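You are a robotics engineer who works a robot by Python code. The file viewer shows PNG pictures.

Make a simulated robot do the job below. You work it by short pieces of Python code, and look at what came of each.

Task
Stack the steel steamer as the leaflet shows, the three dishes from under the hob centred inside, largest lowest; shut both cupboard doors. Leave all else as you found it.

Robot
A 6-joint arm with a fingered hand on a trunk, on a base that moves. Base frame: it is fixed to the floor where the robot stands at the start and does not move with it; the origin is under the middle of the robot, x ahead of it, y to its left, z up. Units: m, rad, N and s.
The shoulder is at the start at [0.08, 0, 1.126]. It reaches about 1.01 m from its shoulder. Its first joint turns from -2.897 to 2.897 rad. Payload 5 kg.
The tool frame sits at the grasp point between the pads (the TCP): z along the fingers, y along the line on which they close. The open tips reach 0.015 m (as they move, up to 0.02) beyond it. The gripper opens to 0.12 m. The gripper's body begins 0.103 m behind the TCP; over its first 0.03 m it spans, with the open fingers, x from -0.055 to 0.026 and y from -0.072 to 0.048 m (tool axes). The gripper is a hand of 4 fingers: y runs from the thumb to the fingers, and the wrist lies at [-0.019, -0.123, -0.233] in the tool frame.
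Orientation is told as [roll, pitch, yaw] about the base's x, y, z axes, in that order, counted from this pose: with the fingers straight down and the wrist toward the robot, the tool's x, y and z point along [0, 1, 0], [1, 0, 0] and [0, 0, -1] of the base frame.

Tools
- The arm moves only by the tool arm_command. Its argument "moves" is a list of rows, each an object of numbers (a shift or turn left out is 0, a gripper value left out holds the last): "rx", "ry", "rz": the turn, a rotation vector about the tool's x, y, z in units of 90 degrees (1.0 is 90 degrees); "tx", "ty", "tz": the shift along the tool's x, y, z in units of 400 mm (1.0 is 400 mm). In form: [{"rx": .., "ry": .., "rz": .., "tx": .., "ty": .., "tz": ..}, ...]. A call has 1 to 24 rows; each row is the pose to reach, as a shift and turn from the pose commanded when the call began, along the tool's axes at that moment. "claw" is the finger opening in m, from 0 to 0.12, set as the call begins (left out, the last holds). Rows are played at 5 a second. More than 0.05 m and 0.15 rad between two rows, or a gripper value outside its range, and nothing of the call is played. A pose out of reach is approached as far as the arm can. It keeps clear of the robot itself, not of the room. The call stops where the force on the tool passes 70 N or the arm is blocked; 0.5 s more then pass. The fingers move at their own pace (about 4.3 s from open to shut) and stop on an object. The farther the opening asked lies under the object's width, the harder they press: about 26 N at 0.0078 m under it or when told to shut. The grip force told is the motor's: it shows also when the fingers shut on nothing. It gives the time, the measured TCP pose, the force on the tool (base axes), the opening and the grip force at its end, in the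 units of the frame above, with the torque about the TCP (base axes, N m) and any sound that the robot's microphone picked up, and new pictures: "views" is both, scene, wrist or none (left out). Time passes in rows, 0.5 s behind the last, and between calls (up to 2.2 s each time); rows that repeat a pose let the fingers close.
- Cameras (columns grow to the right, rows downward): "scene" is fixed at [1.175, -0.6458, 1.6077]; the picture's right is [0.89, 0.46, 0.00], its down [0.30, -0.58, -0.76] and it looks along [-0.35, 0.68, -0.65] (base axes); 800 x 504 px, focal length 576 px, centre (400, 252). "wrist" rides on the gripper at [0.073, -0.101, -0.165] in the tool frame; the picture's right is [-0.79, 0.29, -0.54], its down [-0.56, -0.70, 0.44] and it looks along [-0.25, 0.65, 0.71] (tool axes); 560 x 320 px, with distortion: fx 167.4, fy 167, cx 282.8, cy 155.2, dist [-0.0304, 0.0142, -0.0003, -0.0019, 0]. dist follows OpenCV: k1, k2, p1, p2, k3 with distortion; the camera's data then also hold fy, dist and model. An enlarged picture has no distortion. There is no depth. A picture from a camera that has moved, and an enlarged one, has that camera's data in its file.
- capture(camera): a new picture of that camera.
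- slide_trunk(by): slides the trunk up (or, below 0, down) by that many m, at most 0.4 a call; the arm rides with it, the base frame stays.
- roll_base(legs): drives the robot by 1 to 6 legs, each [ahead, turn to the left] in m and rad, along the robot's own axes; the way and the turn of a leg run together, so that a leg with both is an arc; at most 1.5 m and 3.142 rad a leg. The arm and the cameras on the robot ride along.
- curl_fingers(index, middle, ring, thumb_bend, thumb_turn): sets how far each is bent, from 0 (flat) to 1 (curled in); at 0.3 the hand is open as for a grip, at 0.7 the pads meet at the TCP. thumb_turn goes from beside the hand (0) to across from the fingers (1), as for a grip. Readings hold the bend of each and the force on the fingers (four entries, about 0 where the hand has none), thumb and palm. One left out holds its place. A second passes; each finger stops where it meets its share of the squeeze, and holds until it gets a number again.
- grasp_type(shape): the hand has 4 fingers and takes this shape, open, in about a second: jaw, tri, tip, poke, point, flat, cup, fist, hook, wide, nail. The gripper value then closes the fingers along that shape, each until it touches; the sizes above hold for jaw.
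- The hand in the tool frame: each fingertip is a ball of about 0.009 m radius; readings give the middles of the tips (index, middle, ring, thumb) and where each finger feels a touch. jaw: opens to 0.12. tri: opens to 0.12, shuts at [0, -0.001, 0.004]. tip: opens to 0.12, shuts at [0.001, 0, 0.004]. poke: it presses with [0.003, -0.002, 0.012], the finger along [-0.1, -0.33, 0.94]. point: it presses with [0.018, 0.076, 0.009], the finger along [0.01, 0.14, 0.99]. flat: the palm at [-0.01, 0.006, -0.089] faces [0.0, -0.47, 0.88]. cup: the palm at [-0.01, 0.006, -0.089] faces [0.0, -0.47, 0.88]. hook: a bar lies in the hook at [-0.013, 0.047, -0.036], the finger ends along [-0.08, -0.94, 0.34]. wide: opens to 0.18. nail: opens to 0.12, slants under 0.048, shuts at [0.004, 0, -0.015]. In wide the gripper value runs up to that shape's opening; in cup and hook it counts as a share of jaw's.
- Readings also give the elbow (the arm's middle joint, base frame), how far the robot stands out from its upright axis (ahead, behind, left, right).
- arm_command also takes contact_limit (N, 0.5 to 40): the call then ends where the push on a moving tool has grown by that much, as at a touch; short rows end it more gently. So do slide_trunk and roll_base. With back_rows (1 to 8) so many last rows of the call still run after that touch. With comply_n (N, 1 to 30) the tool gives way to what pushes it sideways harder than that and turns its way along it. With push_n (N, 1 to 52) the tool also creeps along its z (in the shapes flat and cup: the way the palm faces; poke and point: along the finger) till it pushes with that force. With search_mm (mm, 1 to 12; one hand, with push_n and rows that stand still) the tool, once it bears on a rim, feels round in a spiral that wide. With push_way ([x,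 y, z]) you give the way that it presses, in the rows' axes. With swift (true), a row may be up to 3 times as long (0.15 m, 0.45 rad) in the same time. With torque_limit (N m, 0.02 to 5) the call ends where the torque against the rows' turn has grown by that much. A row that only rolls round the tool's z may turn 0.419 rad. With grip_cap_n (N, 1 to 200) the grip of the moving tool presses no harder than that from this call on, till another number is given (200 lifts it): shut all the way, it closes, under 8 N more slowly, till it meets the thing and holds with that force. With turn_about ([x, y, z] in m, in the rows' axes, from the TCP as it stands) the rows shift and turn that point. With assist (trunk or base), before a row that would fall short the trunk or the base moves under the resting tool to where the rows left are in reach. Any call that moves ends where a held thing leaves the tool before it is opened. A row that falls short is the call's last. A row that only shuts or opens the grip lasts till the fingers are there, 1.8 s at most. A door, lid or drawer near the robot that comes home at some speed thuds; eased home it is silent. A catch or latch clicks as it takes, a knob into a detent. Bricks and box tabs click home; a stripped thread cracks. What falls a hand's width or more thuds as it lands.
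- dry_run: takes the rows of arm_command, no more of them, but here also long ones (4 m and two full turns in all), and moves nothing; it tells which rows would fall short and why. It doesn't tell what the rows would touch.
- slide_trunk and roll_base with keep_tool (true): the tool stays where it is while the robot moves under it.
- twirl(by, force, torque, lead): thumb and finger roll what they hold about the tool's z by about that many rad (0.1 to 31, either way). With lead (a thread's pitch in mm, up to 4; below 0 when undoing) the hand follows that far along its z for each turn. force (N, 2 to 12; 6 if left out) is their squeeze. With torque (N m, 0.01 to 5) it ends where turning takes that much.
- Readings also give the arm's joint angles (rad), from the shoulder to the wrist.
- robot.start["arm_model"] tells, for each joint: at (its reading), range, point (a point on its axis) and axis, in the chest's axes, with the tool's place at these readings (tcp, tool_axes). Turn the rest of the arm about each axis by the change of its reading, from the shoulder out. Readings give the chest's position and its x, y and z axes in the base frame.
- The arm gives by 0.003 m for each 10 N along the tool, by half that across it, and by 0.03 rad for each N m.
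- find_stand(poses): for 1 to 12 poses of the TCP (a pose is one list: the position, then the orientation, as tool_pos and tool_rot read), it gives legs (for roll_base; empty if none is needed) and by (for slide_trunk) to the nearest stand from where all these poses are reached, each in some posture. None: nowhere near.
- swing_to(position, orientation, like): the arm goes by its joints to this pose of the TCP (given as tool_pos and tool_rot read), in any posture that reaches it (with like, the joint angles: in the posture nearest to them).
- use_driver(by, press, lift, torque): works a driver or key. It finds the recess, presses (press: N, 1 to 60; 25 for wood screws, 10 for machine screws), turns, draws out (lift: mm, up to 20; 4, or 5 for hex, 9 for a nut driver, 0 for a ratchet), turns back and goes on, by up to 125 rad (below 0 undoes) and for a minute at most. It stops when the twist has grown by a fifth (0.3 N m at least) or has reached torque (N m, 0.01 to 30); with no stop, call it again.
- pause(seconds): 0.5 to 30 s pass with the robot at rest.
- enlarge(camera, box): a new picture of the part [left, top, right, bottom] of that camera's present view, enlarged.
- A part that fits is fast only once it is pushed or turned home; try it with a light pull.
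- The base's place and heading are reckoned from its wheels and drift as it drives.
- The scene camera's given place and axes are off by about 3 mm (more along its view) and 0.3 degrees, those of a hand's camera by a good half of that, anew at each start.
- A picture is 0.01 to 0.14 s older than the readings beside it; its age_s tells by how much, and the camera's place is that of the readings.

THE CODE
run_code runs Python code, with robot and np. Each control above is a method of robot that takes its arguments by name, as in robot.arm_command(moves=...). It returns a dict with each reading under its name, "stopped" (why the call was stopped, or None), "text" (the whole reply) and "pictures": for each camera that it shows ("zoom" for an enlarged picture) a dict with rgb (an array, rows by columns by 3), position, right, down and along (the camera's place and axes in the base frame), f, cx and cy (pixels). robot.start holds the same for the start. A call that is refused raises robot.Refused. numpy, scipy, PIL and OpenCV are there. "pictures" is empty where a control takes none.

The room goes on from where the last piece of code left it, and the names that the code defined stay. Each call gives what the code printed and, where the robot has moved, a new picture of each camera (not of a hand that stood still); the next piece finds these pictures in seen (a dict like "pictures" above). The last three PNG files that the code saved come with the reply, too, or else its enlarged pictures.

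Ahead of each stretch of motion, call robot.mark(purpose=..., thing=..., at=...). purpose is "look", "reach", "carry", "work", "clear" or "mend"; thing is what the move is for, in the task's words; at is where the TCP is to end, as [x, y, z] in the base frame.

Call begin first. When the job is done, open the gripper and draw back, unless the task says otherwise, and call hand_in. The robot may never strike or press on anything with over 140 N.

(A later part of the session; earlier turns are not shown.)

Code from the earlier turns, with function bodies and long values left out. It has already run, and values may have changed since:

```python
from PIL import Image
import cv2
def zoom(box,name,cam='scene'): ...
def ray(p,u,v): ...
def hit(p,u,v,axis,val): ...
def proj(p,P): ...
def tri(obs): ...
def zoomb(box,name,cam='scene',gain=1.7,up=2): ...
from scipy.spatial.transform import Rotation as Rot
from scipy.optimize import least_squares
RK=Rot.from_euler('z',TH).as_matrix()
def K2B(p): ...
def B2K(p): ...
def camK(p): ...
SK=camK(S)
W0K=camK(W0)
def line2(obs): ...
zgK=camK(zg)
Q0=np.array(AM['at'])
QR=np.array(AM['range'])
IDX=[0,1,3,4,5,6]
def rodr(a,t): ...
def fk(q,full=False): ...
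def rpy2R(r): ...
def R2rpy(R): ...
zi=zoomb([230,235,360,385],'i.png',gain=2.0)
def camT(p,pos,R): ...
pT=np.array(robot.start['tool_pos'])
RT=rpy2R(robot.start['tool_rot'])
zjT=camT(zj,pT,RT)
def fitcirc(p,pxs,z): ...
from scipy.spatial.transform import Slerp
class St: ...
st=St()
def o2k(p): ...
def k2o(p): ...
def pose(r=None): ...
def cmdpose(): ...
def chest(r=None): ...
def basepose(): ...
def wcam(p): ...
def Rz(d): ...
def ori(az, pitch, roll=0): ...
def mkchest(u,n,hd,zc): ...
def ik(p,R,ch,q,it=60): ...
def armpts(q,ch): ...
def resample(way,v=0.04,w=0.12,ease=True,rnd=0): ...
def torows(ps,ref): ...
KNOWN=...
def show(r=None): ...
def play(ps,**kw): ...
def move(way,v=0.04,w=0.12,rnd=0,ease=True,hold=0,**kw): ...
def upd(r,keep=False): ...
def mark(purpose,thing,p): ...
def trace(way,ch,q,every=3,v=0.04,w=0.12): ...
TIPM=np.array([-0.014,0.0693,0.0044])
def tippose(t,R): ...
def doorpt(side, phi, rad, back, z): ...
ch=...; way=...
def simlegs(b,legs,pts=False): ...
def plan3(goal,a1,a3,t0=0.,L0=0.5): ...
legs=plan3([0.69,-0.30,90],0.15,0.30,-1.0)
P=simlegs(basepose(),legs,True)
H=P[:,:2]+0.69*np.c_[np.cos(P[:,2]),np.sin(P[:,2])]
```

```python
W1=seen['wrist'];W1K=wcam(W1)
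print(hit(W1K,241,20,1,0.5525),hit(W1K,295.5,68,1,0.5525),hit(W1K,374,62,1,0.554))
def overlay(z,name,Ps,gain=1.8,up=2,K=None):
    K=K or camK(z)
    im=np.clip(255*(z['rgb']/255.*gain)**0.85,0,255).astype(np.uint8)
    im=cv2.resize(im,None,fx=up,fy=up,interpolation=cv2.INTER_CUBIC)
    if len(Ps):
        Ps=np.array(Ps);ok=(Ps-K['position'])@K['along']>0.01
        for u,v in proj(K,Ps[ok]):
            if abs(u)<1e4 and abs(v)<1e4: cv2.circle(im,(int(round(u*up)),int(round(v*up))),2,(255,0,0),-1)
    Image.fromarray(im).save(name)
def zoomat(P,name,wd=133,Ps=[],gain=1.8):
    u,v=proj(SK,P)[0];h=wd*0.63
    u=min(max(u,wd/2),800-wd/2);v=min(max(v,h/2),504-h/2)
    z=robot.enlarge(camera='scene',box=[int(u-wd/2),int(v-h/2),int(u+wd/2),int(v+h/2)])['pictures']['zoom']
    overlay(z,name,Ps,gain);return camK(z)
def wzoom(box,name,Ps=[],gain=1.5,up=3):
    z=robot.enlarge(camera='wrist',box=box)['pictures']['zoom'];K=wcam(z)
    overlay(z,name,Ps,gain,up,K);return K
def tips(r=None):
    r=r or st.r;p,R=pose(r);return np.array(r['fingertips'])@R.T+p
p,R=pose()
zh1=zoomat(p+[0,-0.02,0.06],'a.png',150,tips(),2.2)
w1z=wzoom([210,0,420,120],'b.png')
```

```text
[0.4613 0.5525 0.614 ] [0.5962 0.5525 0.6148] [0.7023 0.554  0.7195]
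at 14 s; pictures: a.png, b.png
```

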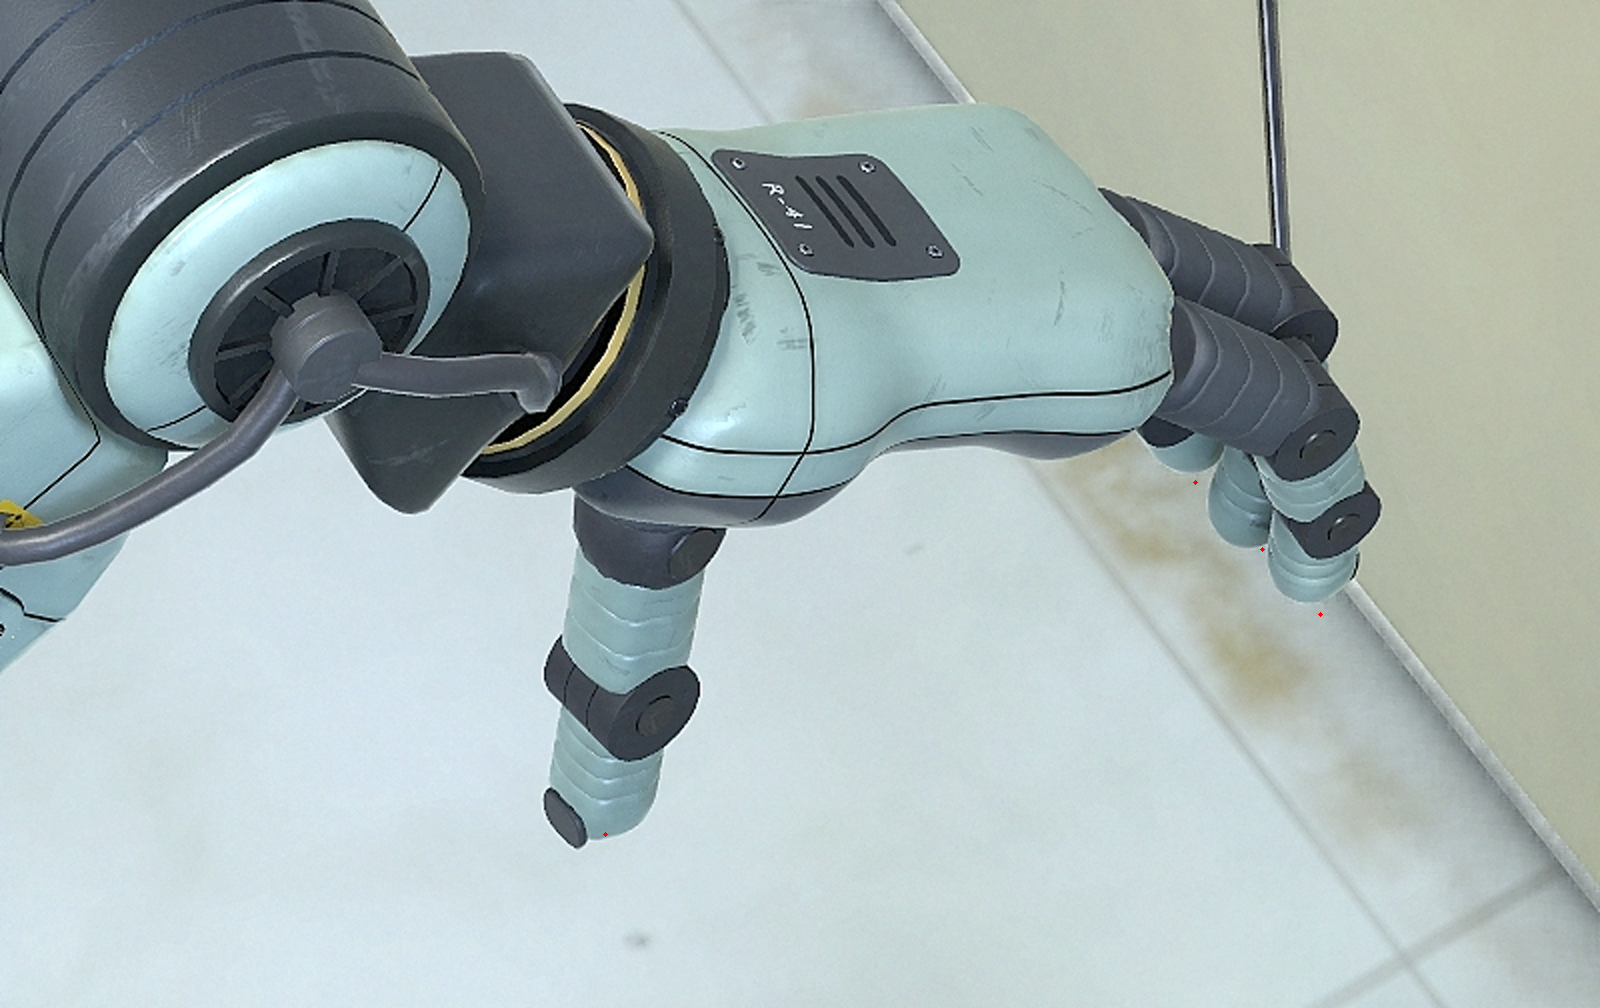

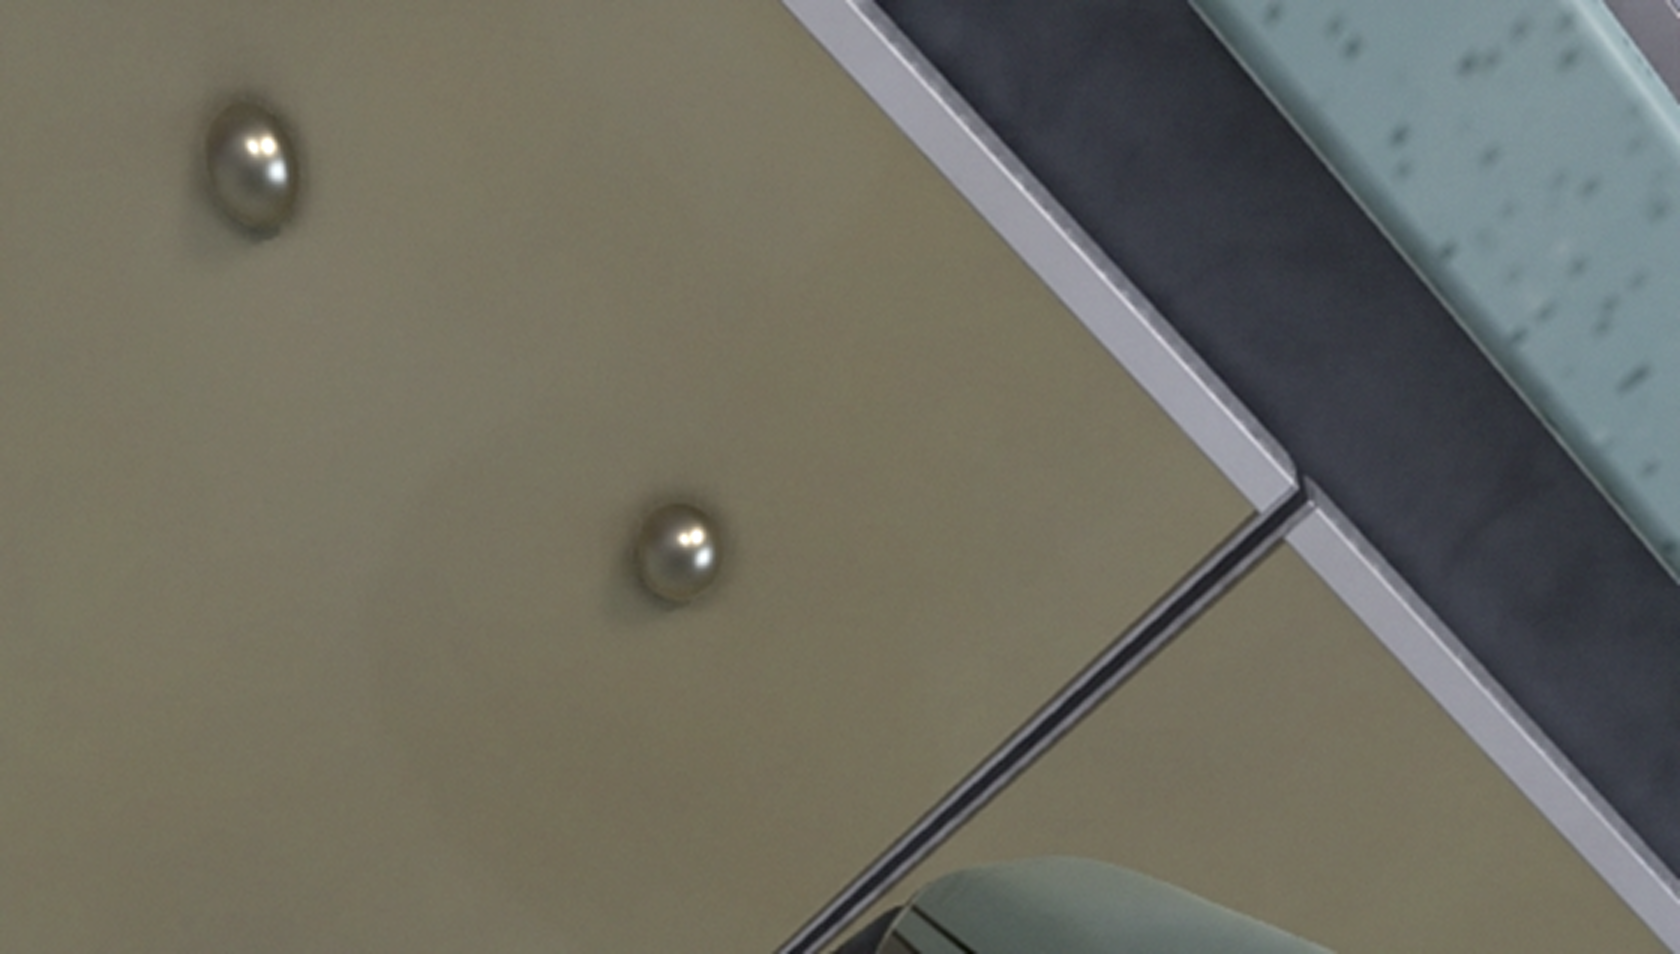

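```python
def reloc(wobs=[],sobs=[],lines=[],prior=(0.02,0.02,0.015),apply=True):
    # wobs: (Kcam,u,v,P) wrist views of landmarks; sobs: (Kcam,u,v,P_by_odometry) scene views of the hand; lines: (Kcam,u,v,P,dir)
    c=pose()[0]*[1,1,0]
    def res(x):
        R=Rz(np.degrees(x[2]));T=lambda p:R@(p-c)+c+[x[0],x[1],0];e=[]
        for K,u,v,P in wobs:
            o,d=ray(K,u,v);o=T(o);d=R@d;w=np.array(P)-o;e+=list(np.cross(d,w)/(0.0008+0.002*np.linalg.norm(w)))
        for K,u,v,P in sobs:
            o,d=ray(K,u,v);e+=list(np.cross(d,T(P)-o)/0.0015)
        for K,u,v,P,D in lines:
            o,d=ray(K,u,v);o=T(o);d=R@d;n=np.cross(d,D);n/=np.linalg.norm(n);e.append(n@(np.array(P)-o)/0.002)
        return np.r_[e,x/np.array(prior)]
    s=least_squares(res,np.zeros(3));x=s.x
    print('reloc',x,'sd',np.sqrt(np.diag(np.linalg.inv(s.jac.T@s.jac))),'res',np.round(s.fun,1))
    if apply:
        R=Rz(np.degrees(x[2]));st.Rc=R@st.Rc;st.tc=R@(st.tc-c)+c+[x[0],x[1],0]
    R=Rz(np.degrees(x[2]))
    def fix(K):
        q=dict(K);q['position']=R@(K['position']-c)+c+[x[0],x[1],0]
        for k in ('right','down','along'): q[k]=R@K[k]
        return q
    return fix
DOME=[[0.4501,0.5526,0.6145],[0.5844,0.5528,0.6146],[0.7955,0.5531,0.615],[0.9293,0.5531,0.615]]
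fx=reloc([(w1z,253/3,168/3,DOME[0]),(w1z,678/3,553/3,DOME[1]),(w1z,1306/3,496/3,[0.6905,0.554,0.72])],lines=[(W1K,383,264,[1.73,0.606,0.0],[0,0,1])])
w1z=fx(w1z);W1K=fx(W1K)
print('door back edge',hit(w1z,1100/3,252/3,2,0.72),'front',hit(w1z,1100/3,273/3,2,0.72),'counter low',hit(w1z,1400/3,247/3,1,0.5407))
p,R=pose()
def camTK(K,p,R): return camT(K,p,R)
ziT=camT(zi,pT,RT);z1T=camT(zh1,p,R)
SCR=[]
for a,b in zip([(734,414),(807,482),(763,532),(688,465)],[(738,162),(867,167),(935,251),(805,249)]):
    X,e=tri([(ziT,a[0]/2,a[1]/2),(z1T,b[0]/2,b[1]/2)]);SCR.append(X);print(X,e)
for nm,a,b in [('PIP',(735,650),(1318,446)),('DIP',(793,785),(1343,527)),('thIP',(252,330),(656,715))]:
    print(nm,tri([(zjT,a[0]/2,a[1]/2),(z1T,b[0]/2,b[1]/2)]))
print('thMP',hit(z1T,692/2,550/2,0,-0.013),'tips',proj(zh1,tips())*2)
mark('reach','left cupboard door',[0.618,0.46,0.672])
upd(robot.slide_trunk(by=-0.245,keep_tool=True))
upd(robot.curl_fingers(thumb_turn=0.0,thumb_bend=0.2));print(st.r['fingertips'])
```

```text
reloc [-0.0054  0.0067  0.0253] sd [0.0012 0.002  0.0026] res [ 0.5  0.3  0.2 -0.1  0.1  0.3 -0.3 -0.  -0.7 -0.2 -0.3  0.3  1.7]
door back edge [0.6202 0.5736 0.72  ] front [0.6215 0.5549 0.72  ] counter low [0.6608 0.5407 0.7588]
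[ 0.0023 -0.0273 -0.1498] [0.0026354175508718227, 0.0026354175508716735]
[ 0.0021 -0.0022 -0.1313] [0.0025724753020644475, 0.002572475302064446]
[-0.0216 -0.0022 -0.1308] [0.002482824892026544, 0.002482824892026628]
[-0.0216 -0.0274 -0.1489] [0.002781028621600764, 0.0027810286216008416]
PIP (array([-0.0414,  0.0645, -0.0457]), [0.0016561902560896522, 0.0016561902560896938])
DIP (array([-0.0395,  0.0706, -0.0136]), [0.0016839806961825748, 0.0016839806961825613])
thIP (array([-0.002 , -0.0616, -0.0174]), [0.002463585695320242, 0.002463585695320236])
thMP [-0.013  -0.0547 -0.0784] tips [[1204.1427  443.8096]
 [1273.1508  508.7589]
 [1333.4454  570.9846]
 [ 628.0132  803.8656]]
t 16.9 stop None TCP [0.6593 0.2957 0.6056] z [ 0.    -0.001 -1.   ] y [-0.0274  0.9996 -0.001 ]
 F [-0.8 -0.1  0.2] T [-0.02 -0.02 -0.01] gap 0.1199 grip 0.1 ff [0.1, 0.0, 0.0, 0.1, 0.0, 0.1] bend [0.3, 0.3, 0.3, 0.3, 0.97]
 q [0.024, 0.365, 0.0, 2.225, 0.016, -1.944, -0.014] chest z 0.9358 base [ 0.6859 -0.3017  1.5982]
  | out of reach, approached as far as the arm can: row 1
t 18.2 stop None TCP [0.6598 0.2948 0.6061] z [ 0.    -0.001 -1.   ] y [-0.0274  0.9996 -0.001 ]
 F [ 0.   0.6 -0.2] T [ 0.03  0.01 -0.05] gap 0.1387 grip 0.0 ff [0.1, 0.0, 0.0, 0.1, 0.1, 0.0] bend [0.3, 0.3, 0.3, 0.3, 0.74]
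 q [0.024, 0.363, 0.0, 2.225, 0.016, -1.943, -0.014] chest z 0.9359 base [ 0.6859 -0.3017  1.5982]
  | mean force: [-0.42, -0.01, -0.03]
[[0.0078, 0.067, 0.0045], [-0.014, 0.0693, 0.0044], [-0.0364, 0.0689, 0.0002], [0.0425, -0.0809, -0.0062]]
at 18 s; pictures: scene, wrist
```

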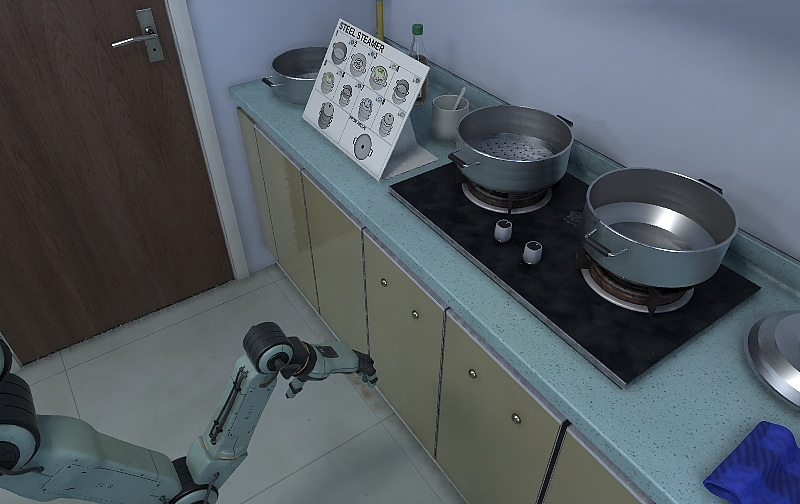

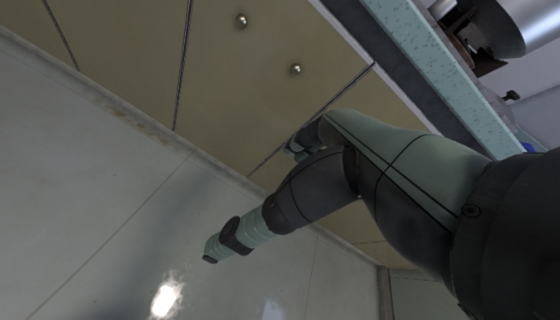

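```python
r=robot.capture(camera='wrist');print(r['text'],r.keys())
W1K=wcam(r['pictures']['wrist'])
def seg(a,b,n=40): return list(np.linspace(a,b,n))
KL=seg([-0.3,0.554,0.72],[1.68,0.554,0.72],60)+seg([-0.3,0.554,0.11],[1.68,0.554,0.11],60)+seg([-0.3,0.5407,0.759],[1.65,0.5407,0.759],60)
for u_ in (0.351,0.690,1.030): KL+=seg([u_,0.554,0.11],[u_,0.554,0.72],15)
print(hit(SK,303,170,1,0.554),hit(SK,254,124,1,0.554))
ug=hit(SK,303,170,1,0.554)[0];KL+=seg([ug,0.554,0.11],[ug,0.554,0.72],15)
overlay(W1K,'a.png',KL,1.5,3,W1K);overlay(W0K,'b.png',KL,1.5,3,W0K)
```

```text
taken dict_keys(['stopped', 'text', 'taken', 'pictures'])
[0.0332 0.554  0.7275] [-0.3101  0.554   0.7228]
at 18 s; pictures: a.png, b.png
```

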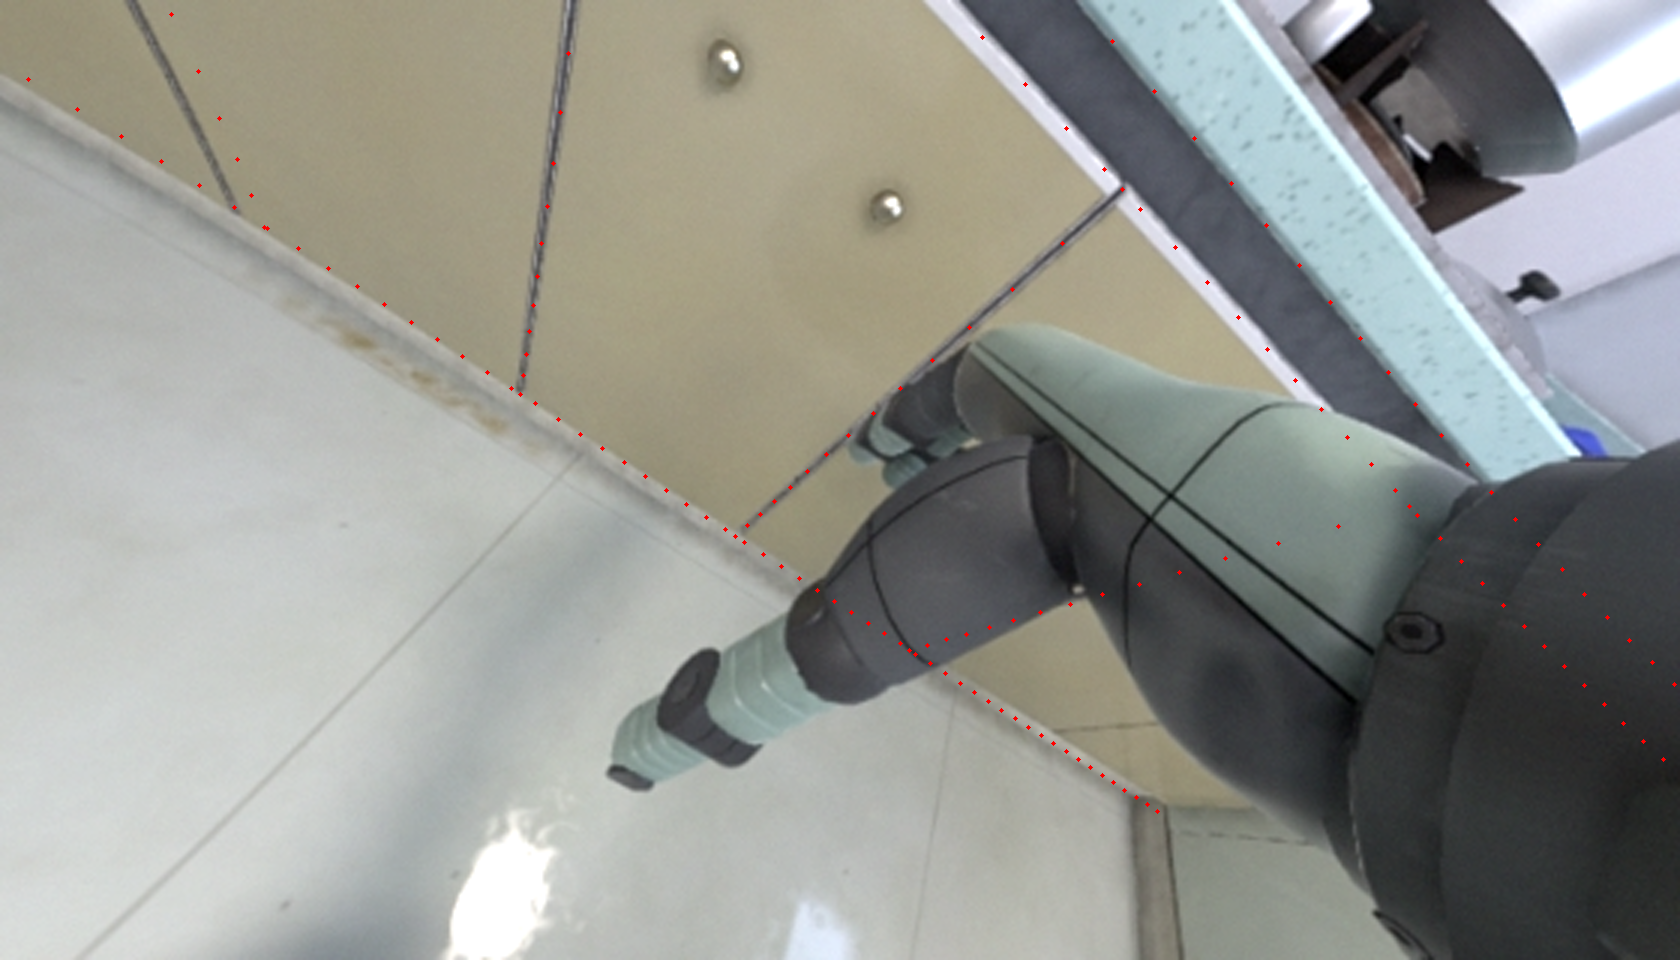

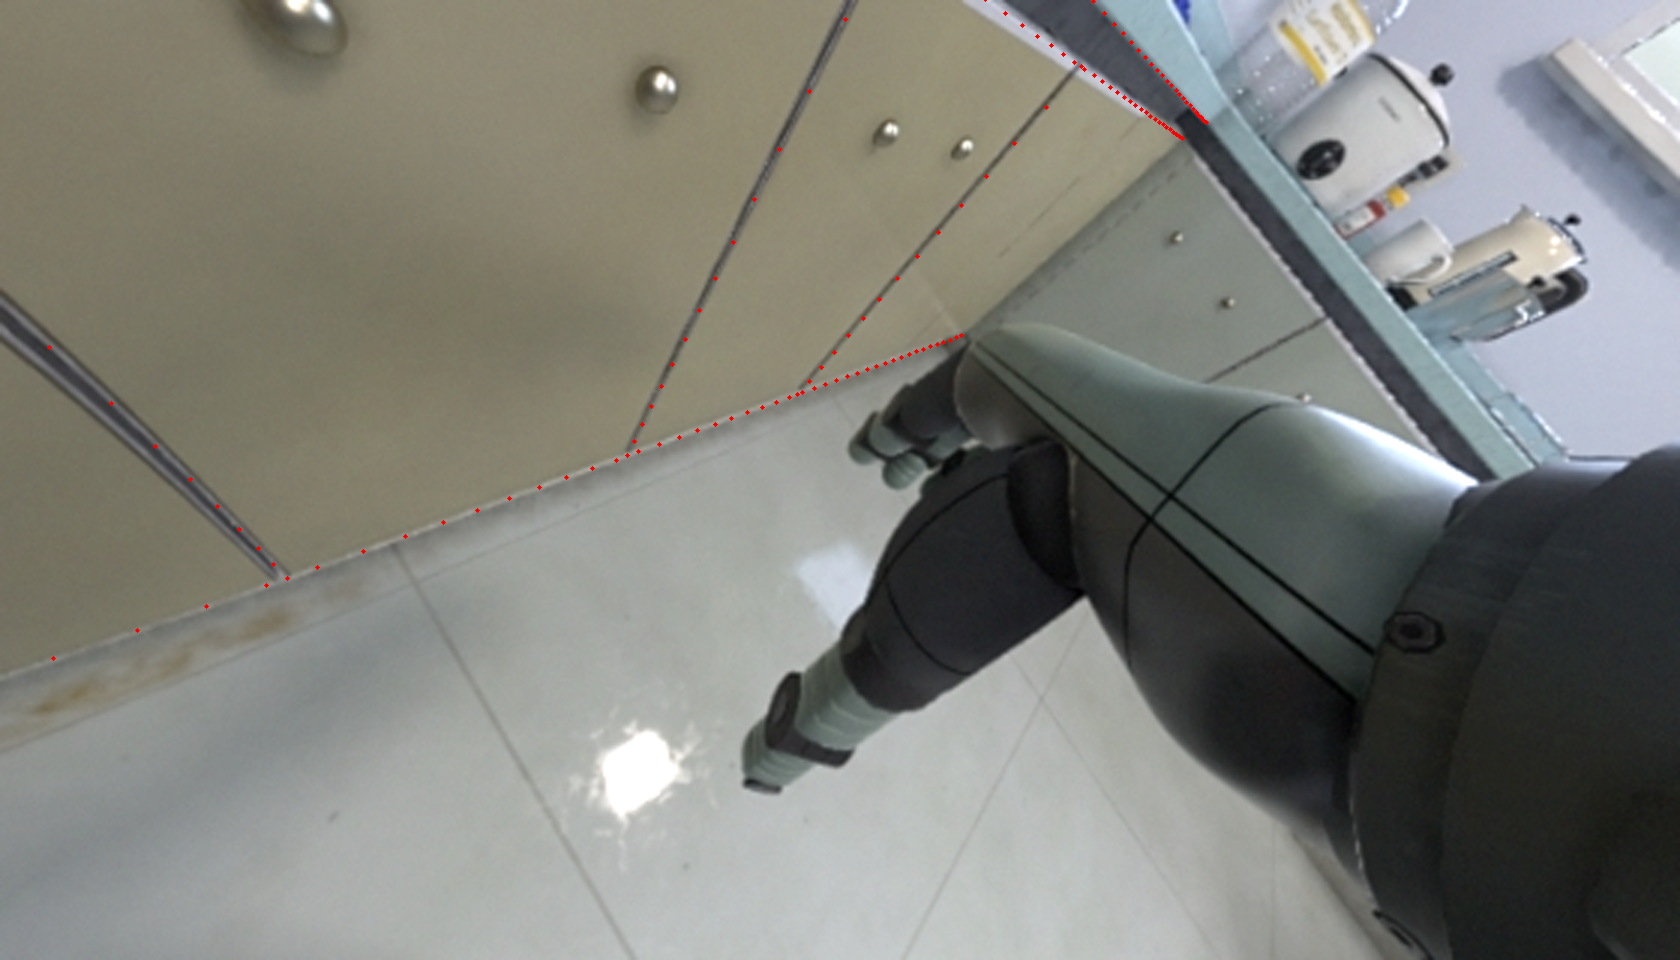

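```python
U=[1,0,0];Z=[0,0,1]
fx=reloc([(w1z,253/3,168/3,DOME[0]),(w1z,678/3,553/3,DOME[1]),(w1z,1306/3,496/3,[0.6905,0.554,0.72])],
 lines=[(W1K,2/3,73/3,[0,0.554,0.111],U),(W1K,238/3,214/3,[0,0.554,0.111],U),(W1K,520/3,394/3,[0,0.554,0.111],U),(W1K,1165/3,803/3,[0,0.554,0.111],U),(W1K,570/3,5/3,[0.349,0.554,0],Z),(W1K,521/3,385/3,[0.349,0.554,0],Z)],prior=(0.02,0.02,0.05))
w1z=fx(w1z);W1K=fx(W1K)
print('door back edge',hit(w1z,1100/3,252/3,2,0.72),'front',hit(w1z,1100/3,273/3,2,0.72),'counter low',hit(w1z,1400/3,247/3,1,0.5407))
print(basepose(),proj(zh1,tips())*2)
pre=tippose([0.632,0.50,0.734],ori(90,24))
q=trace([pose(),pre,tippose([0.632,0.574,0.732],ori(90,23)),tippose([0.632,0.589,0.714],ori(90,38))],chest(),st.r['joint angles'],2)
```

```text
reloc [-0.005  -0.0048 -0.0175] sd [0.001  0.001  0.0015] res [ 0.8  0.2 -0.2  0.8  0.   0.1  0.1 -0.  -0.   0.1  0.6 -0.1  0.3  0.3
 -0.4 -0.2 -0.2 -0.3]
door back edge [0.6201 0.5695 0.72  ] front [0.6211 0.5507 0.72  ] counter low [0.6613 0.5407 0.7587]
[ 0.6705 -0.3068  1.5808] [[1166.4642  440.2952]
 [1233.6759  506.3029]
 [1291.829   569.4877]
 [ 424.4448  640.3096]]
0 [0.655 0.29  0.606] q [ 0.03  0.36  2.23  0.02 -1.95 -0.01] e 0.0 elb [ 0.67 -0.04  0.57] wr [0.68 0.17 0.84]
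2 [0.649 0.32  0.617] q [ 0.01  0.31  2.26  0.01 -1.73 -0.  ] e 0.0 elb [ 0.67 -0.06  0.56] wr [0.67 0.15 0.82]
4 [0.641 0.356 0.631] q [-0.01  0.23  2.25 -0.01 -1.4   0.01] e 0.0 elb [ 0.67 -0.09  0.55] wr [0.66 0.15 0.79]
6 [0.633 0.393 0.645] q [-0.03  0.17  2.18 -0.04 -1.03  0.03] e 0.0 elb [ 0.67 -0.12  0.54] wr [0.65 0.15 0.75]
8 [0.626 0.43  0.658] q [-0.05  0.14  2.05 -0.1  -0.64  0.08] e 0.0 elb [ 0.66 -0.13  0.54] wr [0.65 0.17 0.7 ]
10 [0.618 0.467 0.672] q [-0.06  0.17  1.86 -0.31 -0.24  0.28] e 0.0 elb [ 0.66 -0.12  0.54] wr [0.64 0.2  0.66]
12 [0.618 0.543 0.67 ] q [-0.05  0.34  1.59 -0.45 -0.14  0.43] e 0.0001 elb [ 0.66 -0.05  0.57] wr [0.64 0.28 0.65]
14 [0.618 0.543 0.663] q [-0.05  0.38  1.68 -0.14 -0.47  0.12] e 0.0001 elb [ 0.66 -0.04  0.57] wr [0.64 0.28 0.7 ]
15 [0.618 0.543 0.662] q [-0.05  0.4   1.69 -0.12 -0.53  0.11] e 0.0 elb [ 0.66 -0.03  0.58] wr [0.64 0.28 0.71]
at 18 s; pictures: none, as the robot has not moved
```

```python
mark('reach','left cupboard door',pre[0])
move([pre],w=0.13)
print(st.r['fingertips'],tips())
zh2=zoomat(tips()[1]+[0,0.0,-0.01],'a.png',133,tips(),2.0)
w2z=wzoom([200,70,400,200],'b.png',KL)
```

```text
t 20.9 stop None TCP [0.6169 0.4701 0.6716] z [-0.0031  0.914  -0.4057] y [0.0008 0.4057 0.914 ]
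 F [ 0.9 -0.3  0. ] T [-0.02  0.01 -0.01] gap 0.1715 grip 0.1 ff [0.0, 0.1, 0.1, 0.1, 0.0, 0.0] bend [0.3, 0.3, 0.3, 0.28, 0.16]
 q [-0.066, 0.175, 0.0, 1.843, -0.321, -0.23, 0.298] chest z 0.9359 base [ 0.6705 -0.3068  1.5808]
  | joints allow a turn about the tool's z of: [0.0, 0.0]
[[0.0078, 0.067, 0.0045], [-0.014, 0.0693, 0.0044], [-0.0364, 0.0689, 0.0002], [0.1245, -0.0517, -0.0777]] [[0.6092 0.5014 0.731 ]
 [0.631  0.5023 0.7331]
 [0.6534 0.4983 0.7344]
 [0.4926 0.3778 0.6561]]
at 21 s; pictures: scene, wrist, a.png, b.png
```

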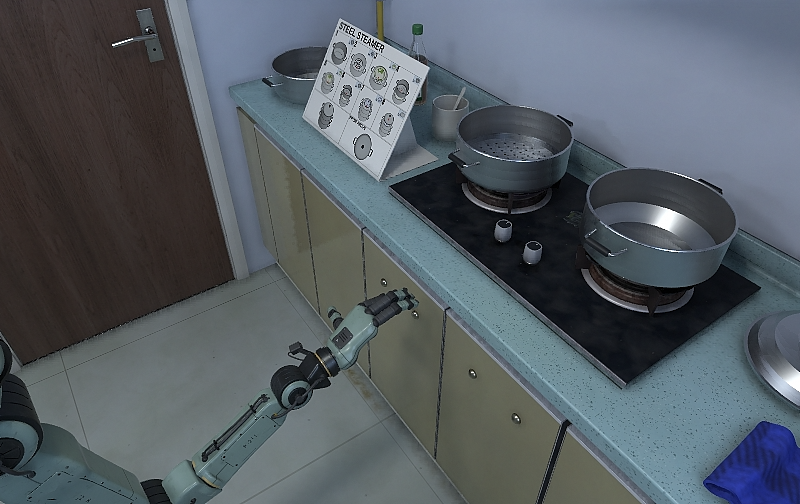

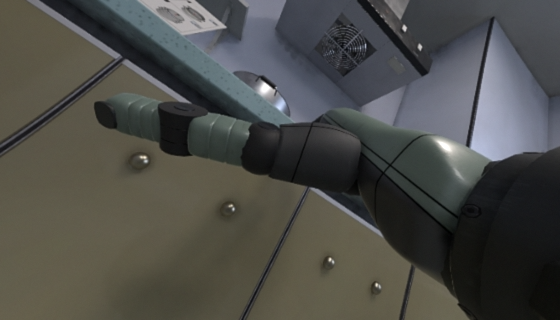

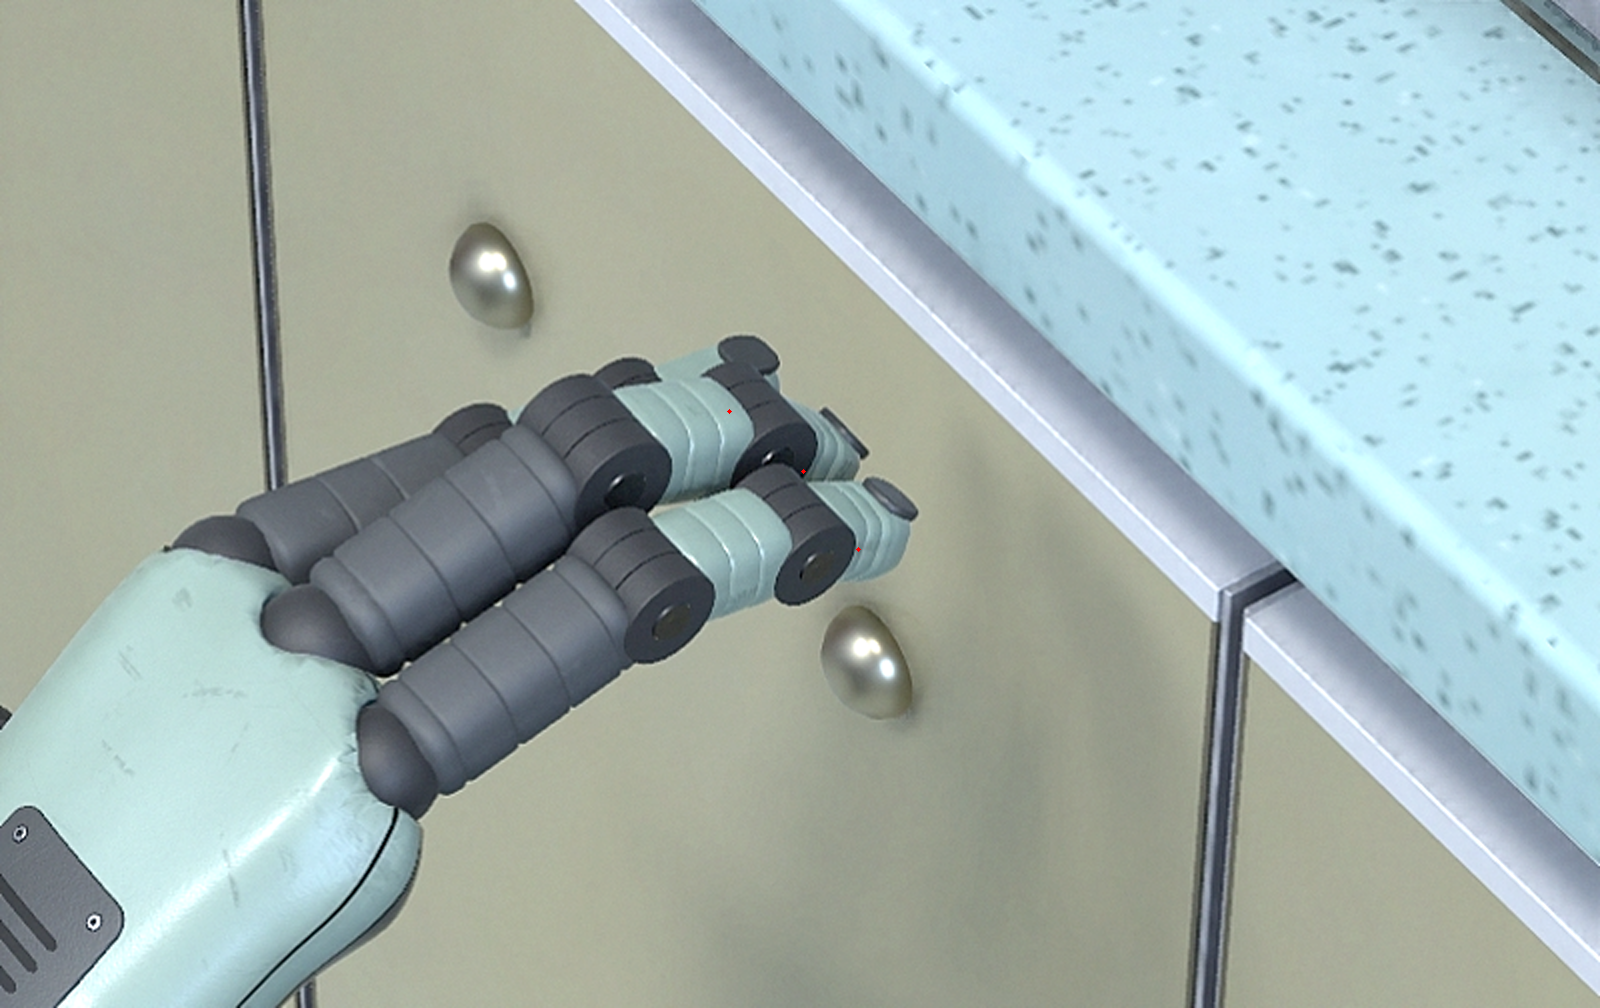

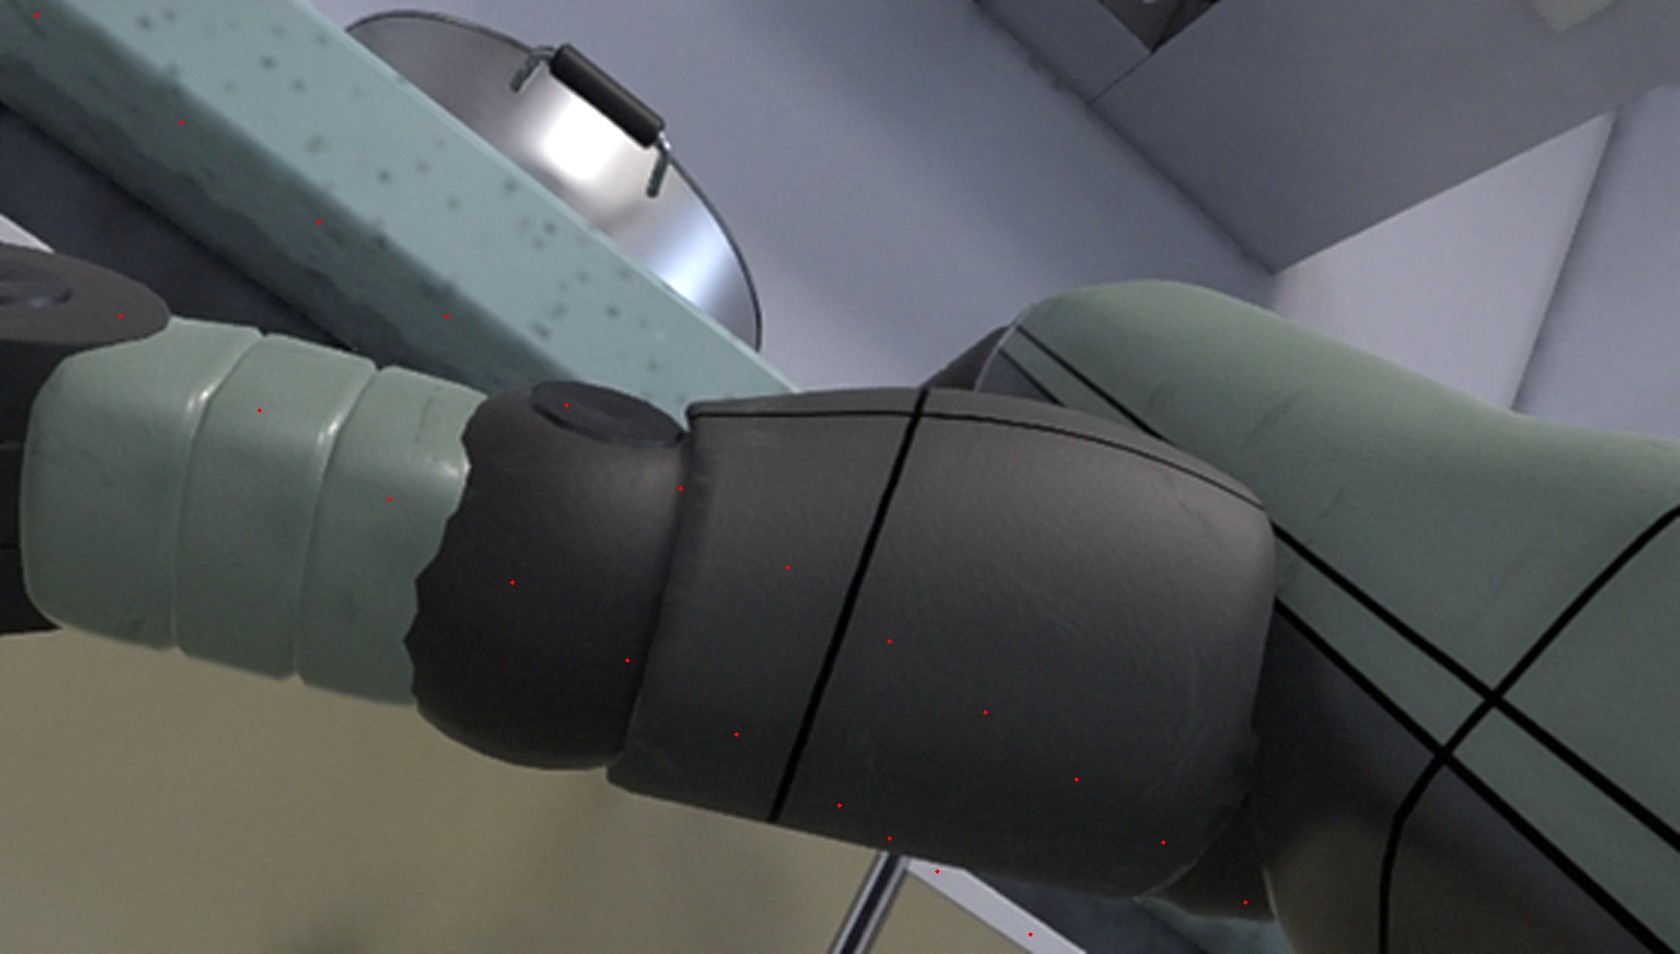

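```python
W2K=wcam(seen['wrist']);print(W2K['position'])
print('counter low',line2([(w2z,300/3,195/3),(w1z,1400/3,247/3)]),line2([(w2z,300/3,195/3),(zgK,625/2,345/2)]))
print('counter top',line2([(w2z,600/3,232/3),(w1z,1650/3,95/3)]))
print('door top',line2([(w2z,1020/3,908/3),(w1z,1100/3,273/3)]),line2([(w2z,1020/3,908/3),(zgK,553/2,357/2)]))
print('strip low',line2([(w2z,980/3,922/3),(w1z,1100/3,342/3)]))
print('channel back', hit(w2z,200/3,238/3,2,0.759))
print('domes',tri([(W2K,140,160.5),(w1z,253/3,168/3)]),tri([(W2K,230,209),(w1z,678/3,553/3)]))
overlay(W2K,'a.png',KL,1.5,3,W2K)
w2h=wzoom([255,0,455,125],'b.png')
w2d=wzoom([80,30,250,230],'c.png',KL+DOME)
```

```text
[0.5443 0.2775 0.6469]
counter low [0.5342 0.7589] [0.5394 0.7611]
counter top [0.5323 0.7954]
door top [0.5423 0.7211] [0.5516 0.7238]
strip low [0.5447 0.7127]
channel back [0.4639 0.5936 0.759 ]
domes (array([0.456 , 0.5389, 0.619 ]), [0.0012958914705418, 0.0012958914705418847]) (array([0.5855, 0.5324, 0.6213]), [0.0013318782523791563, 0.0013318782523790982])
at 21 s; pictures: a.png, b.png, c.png
```

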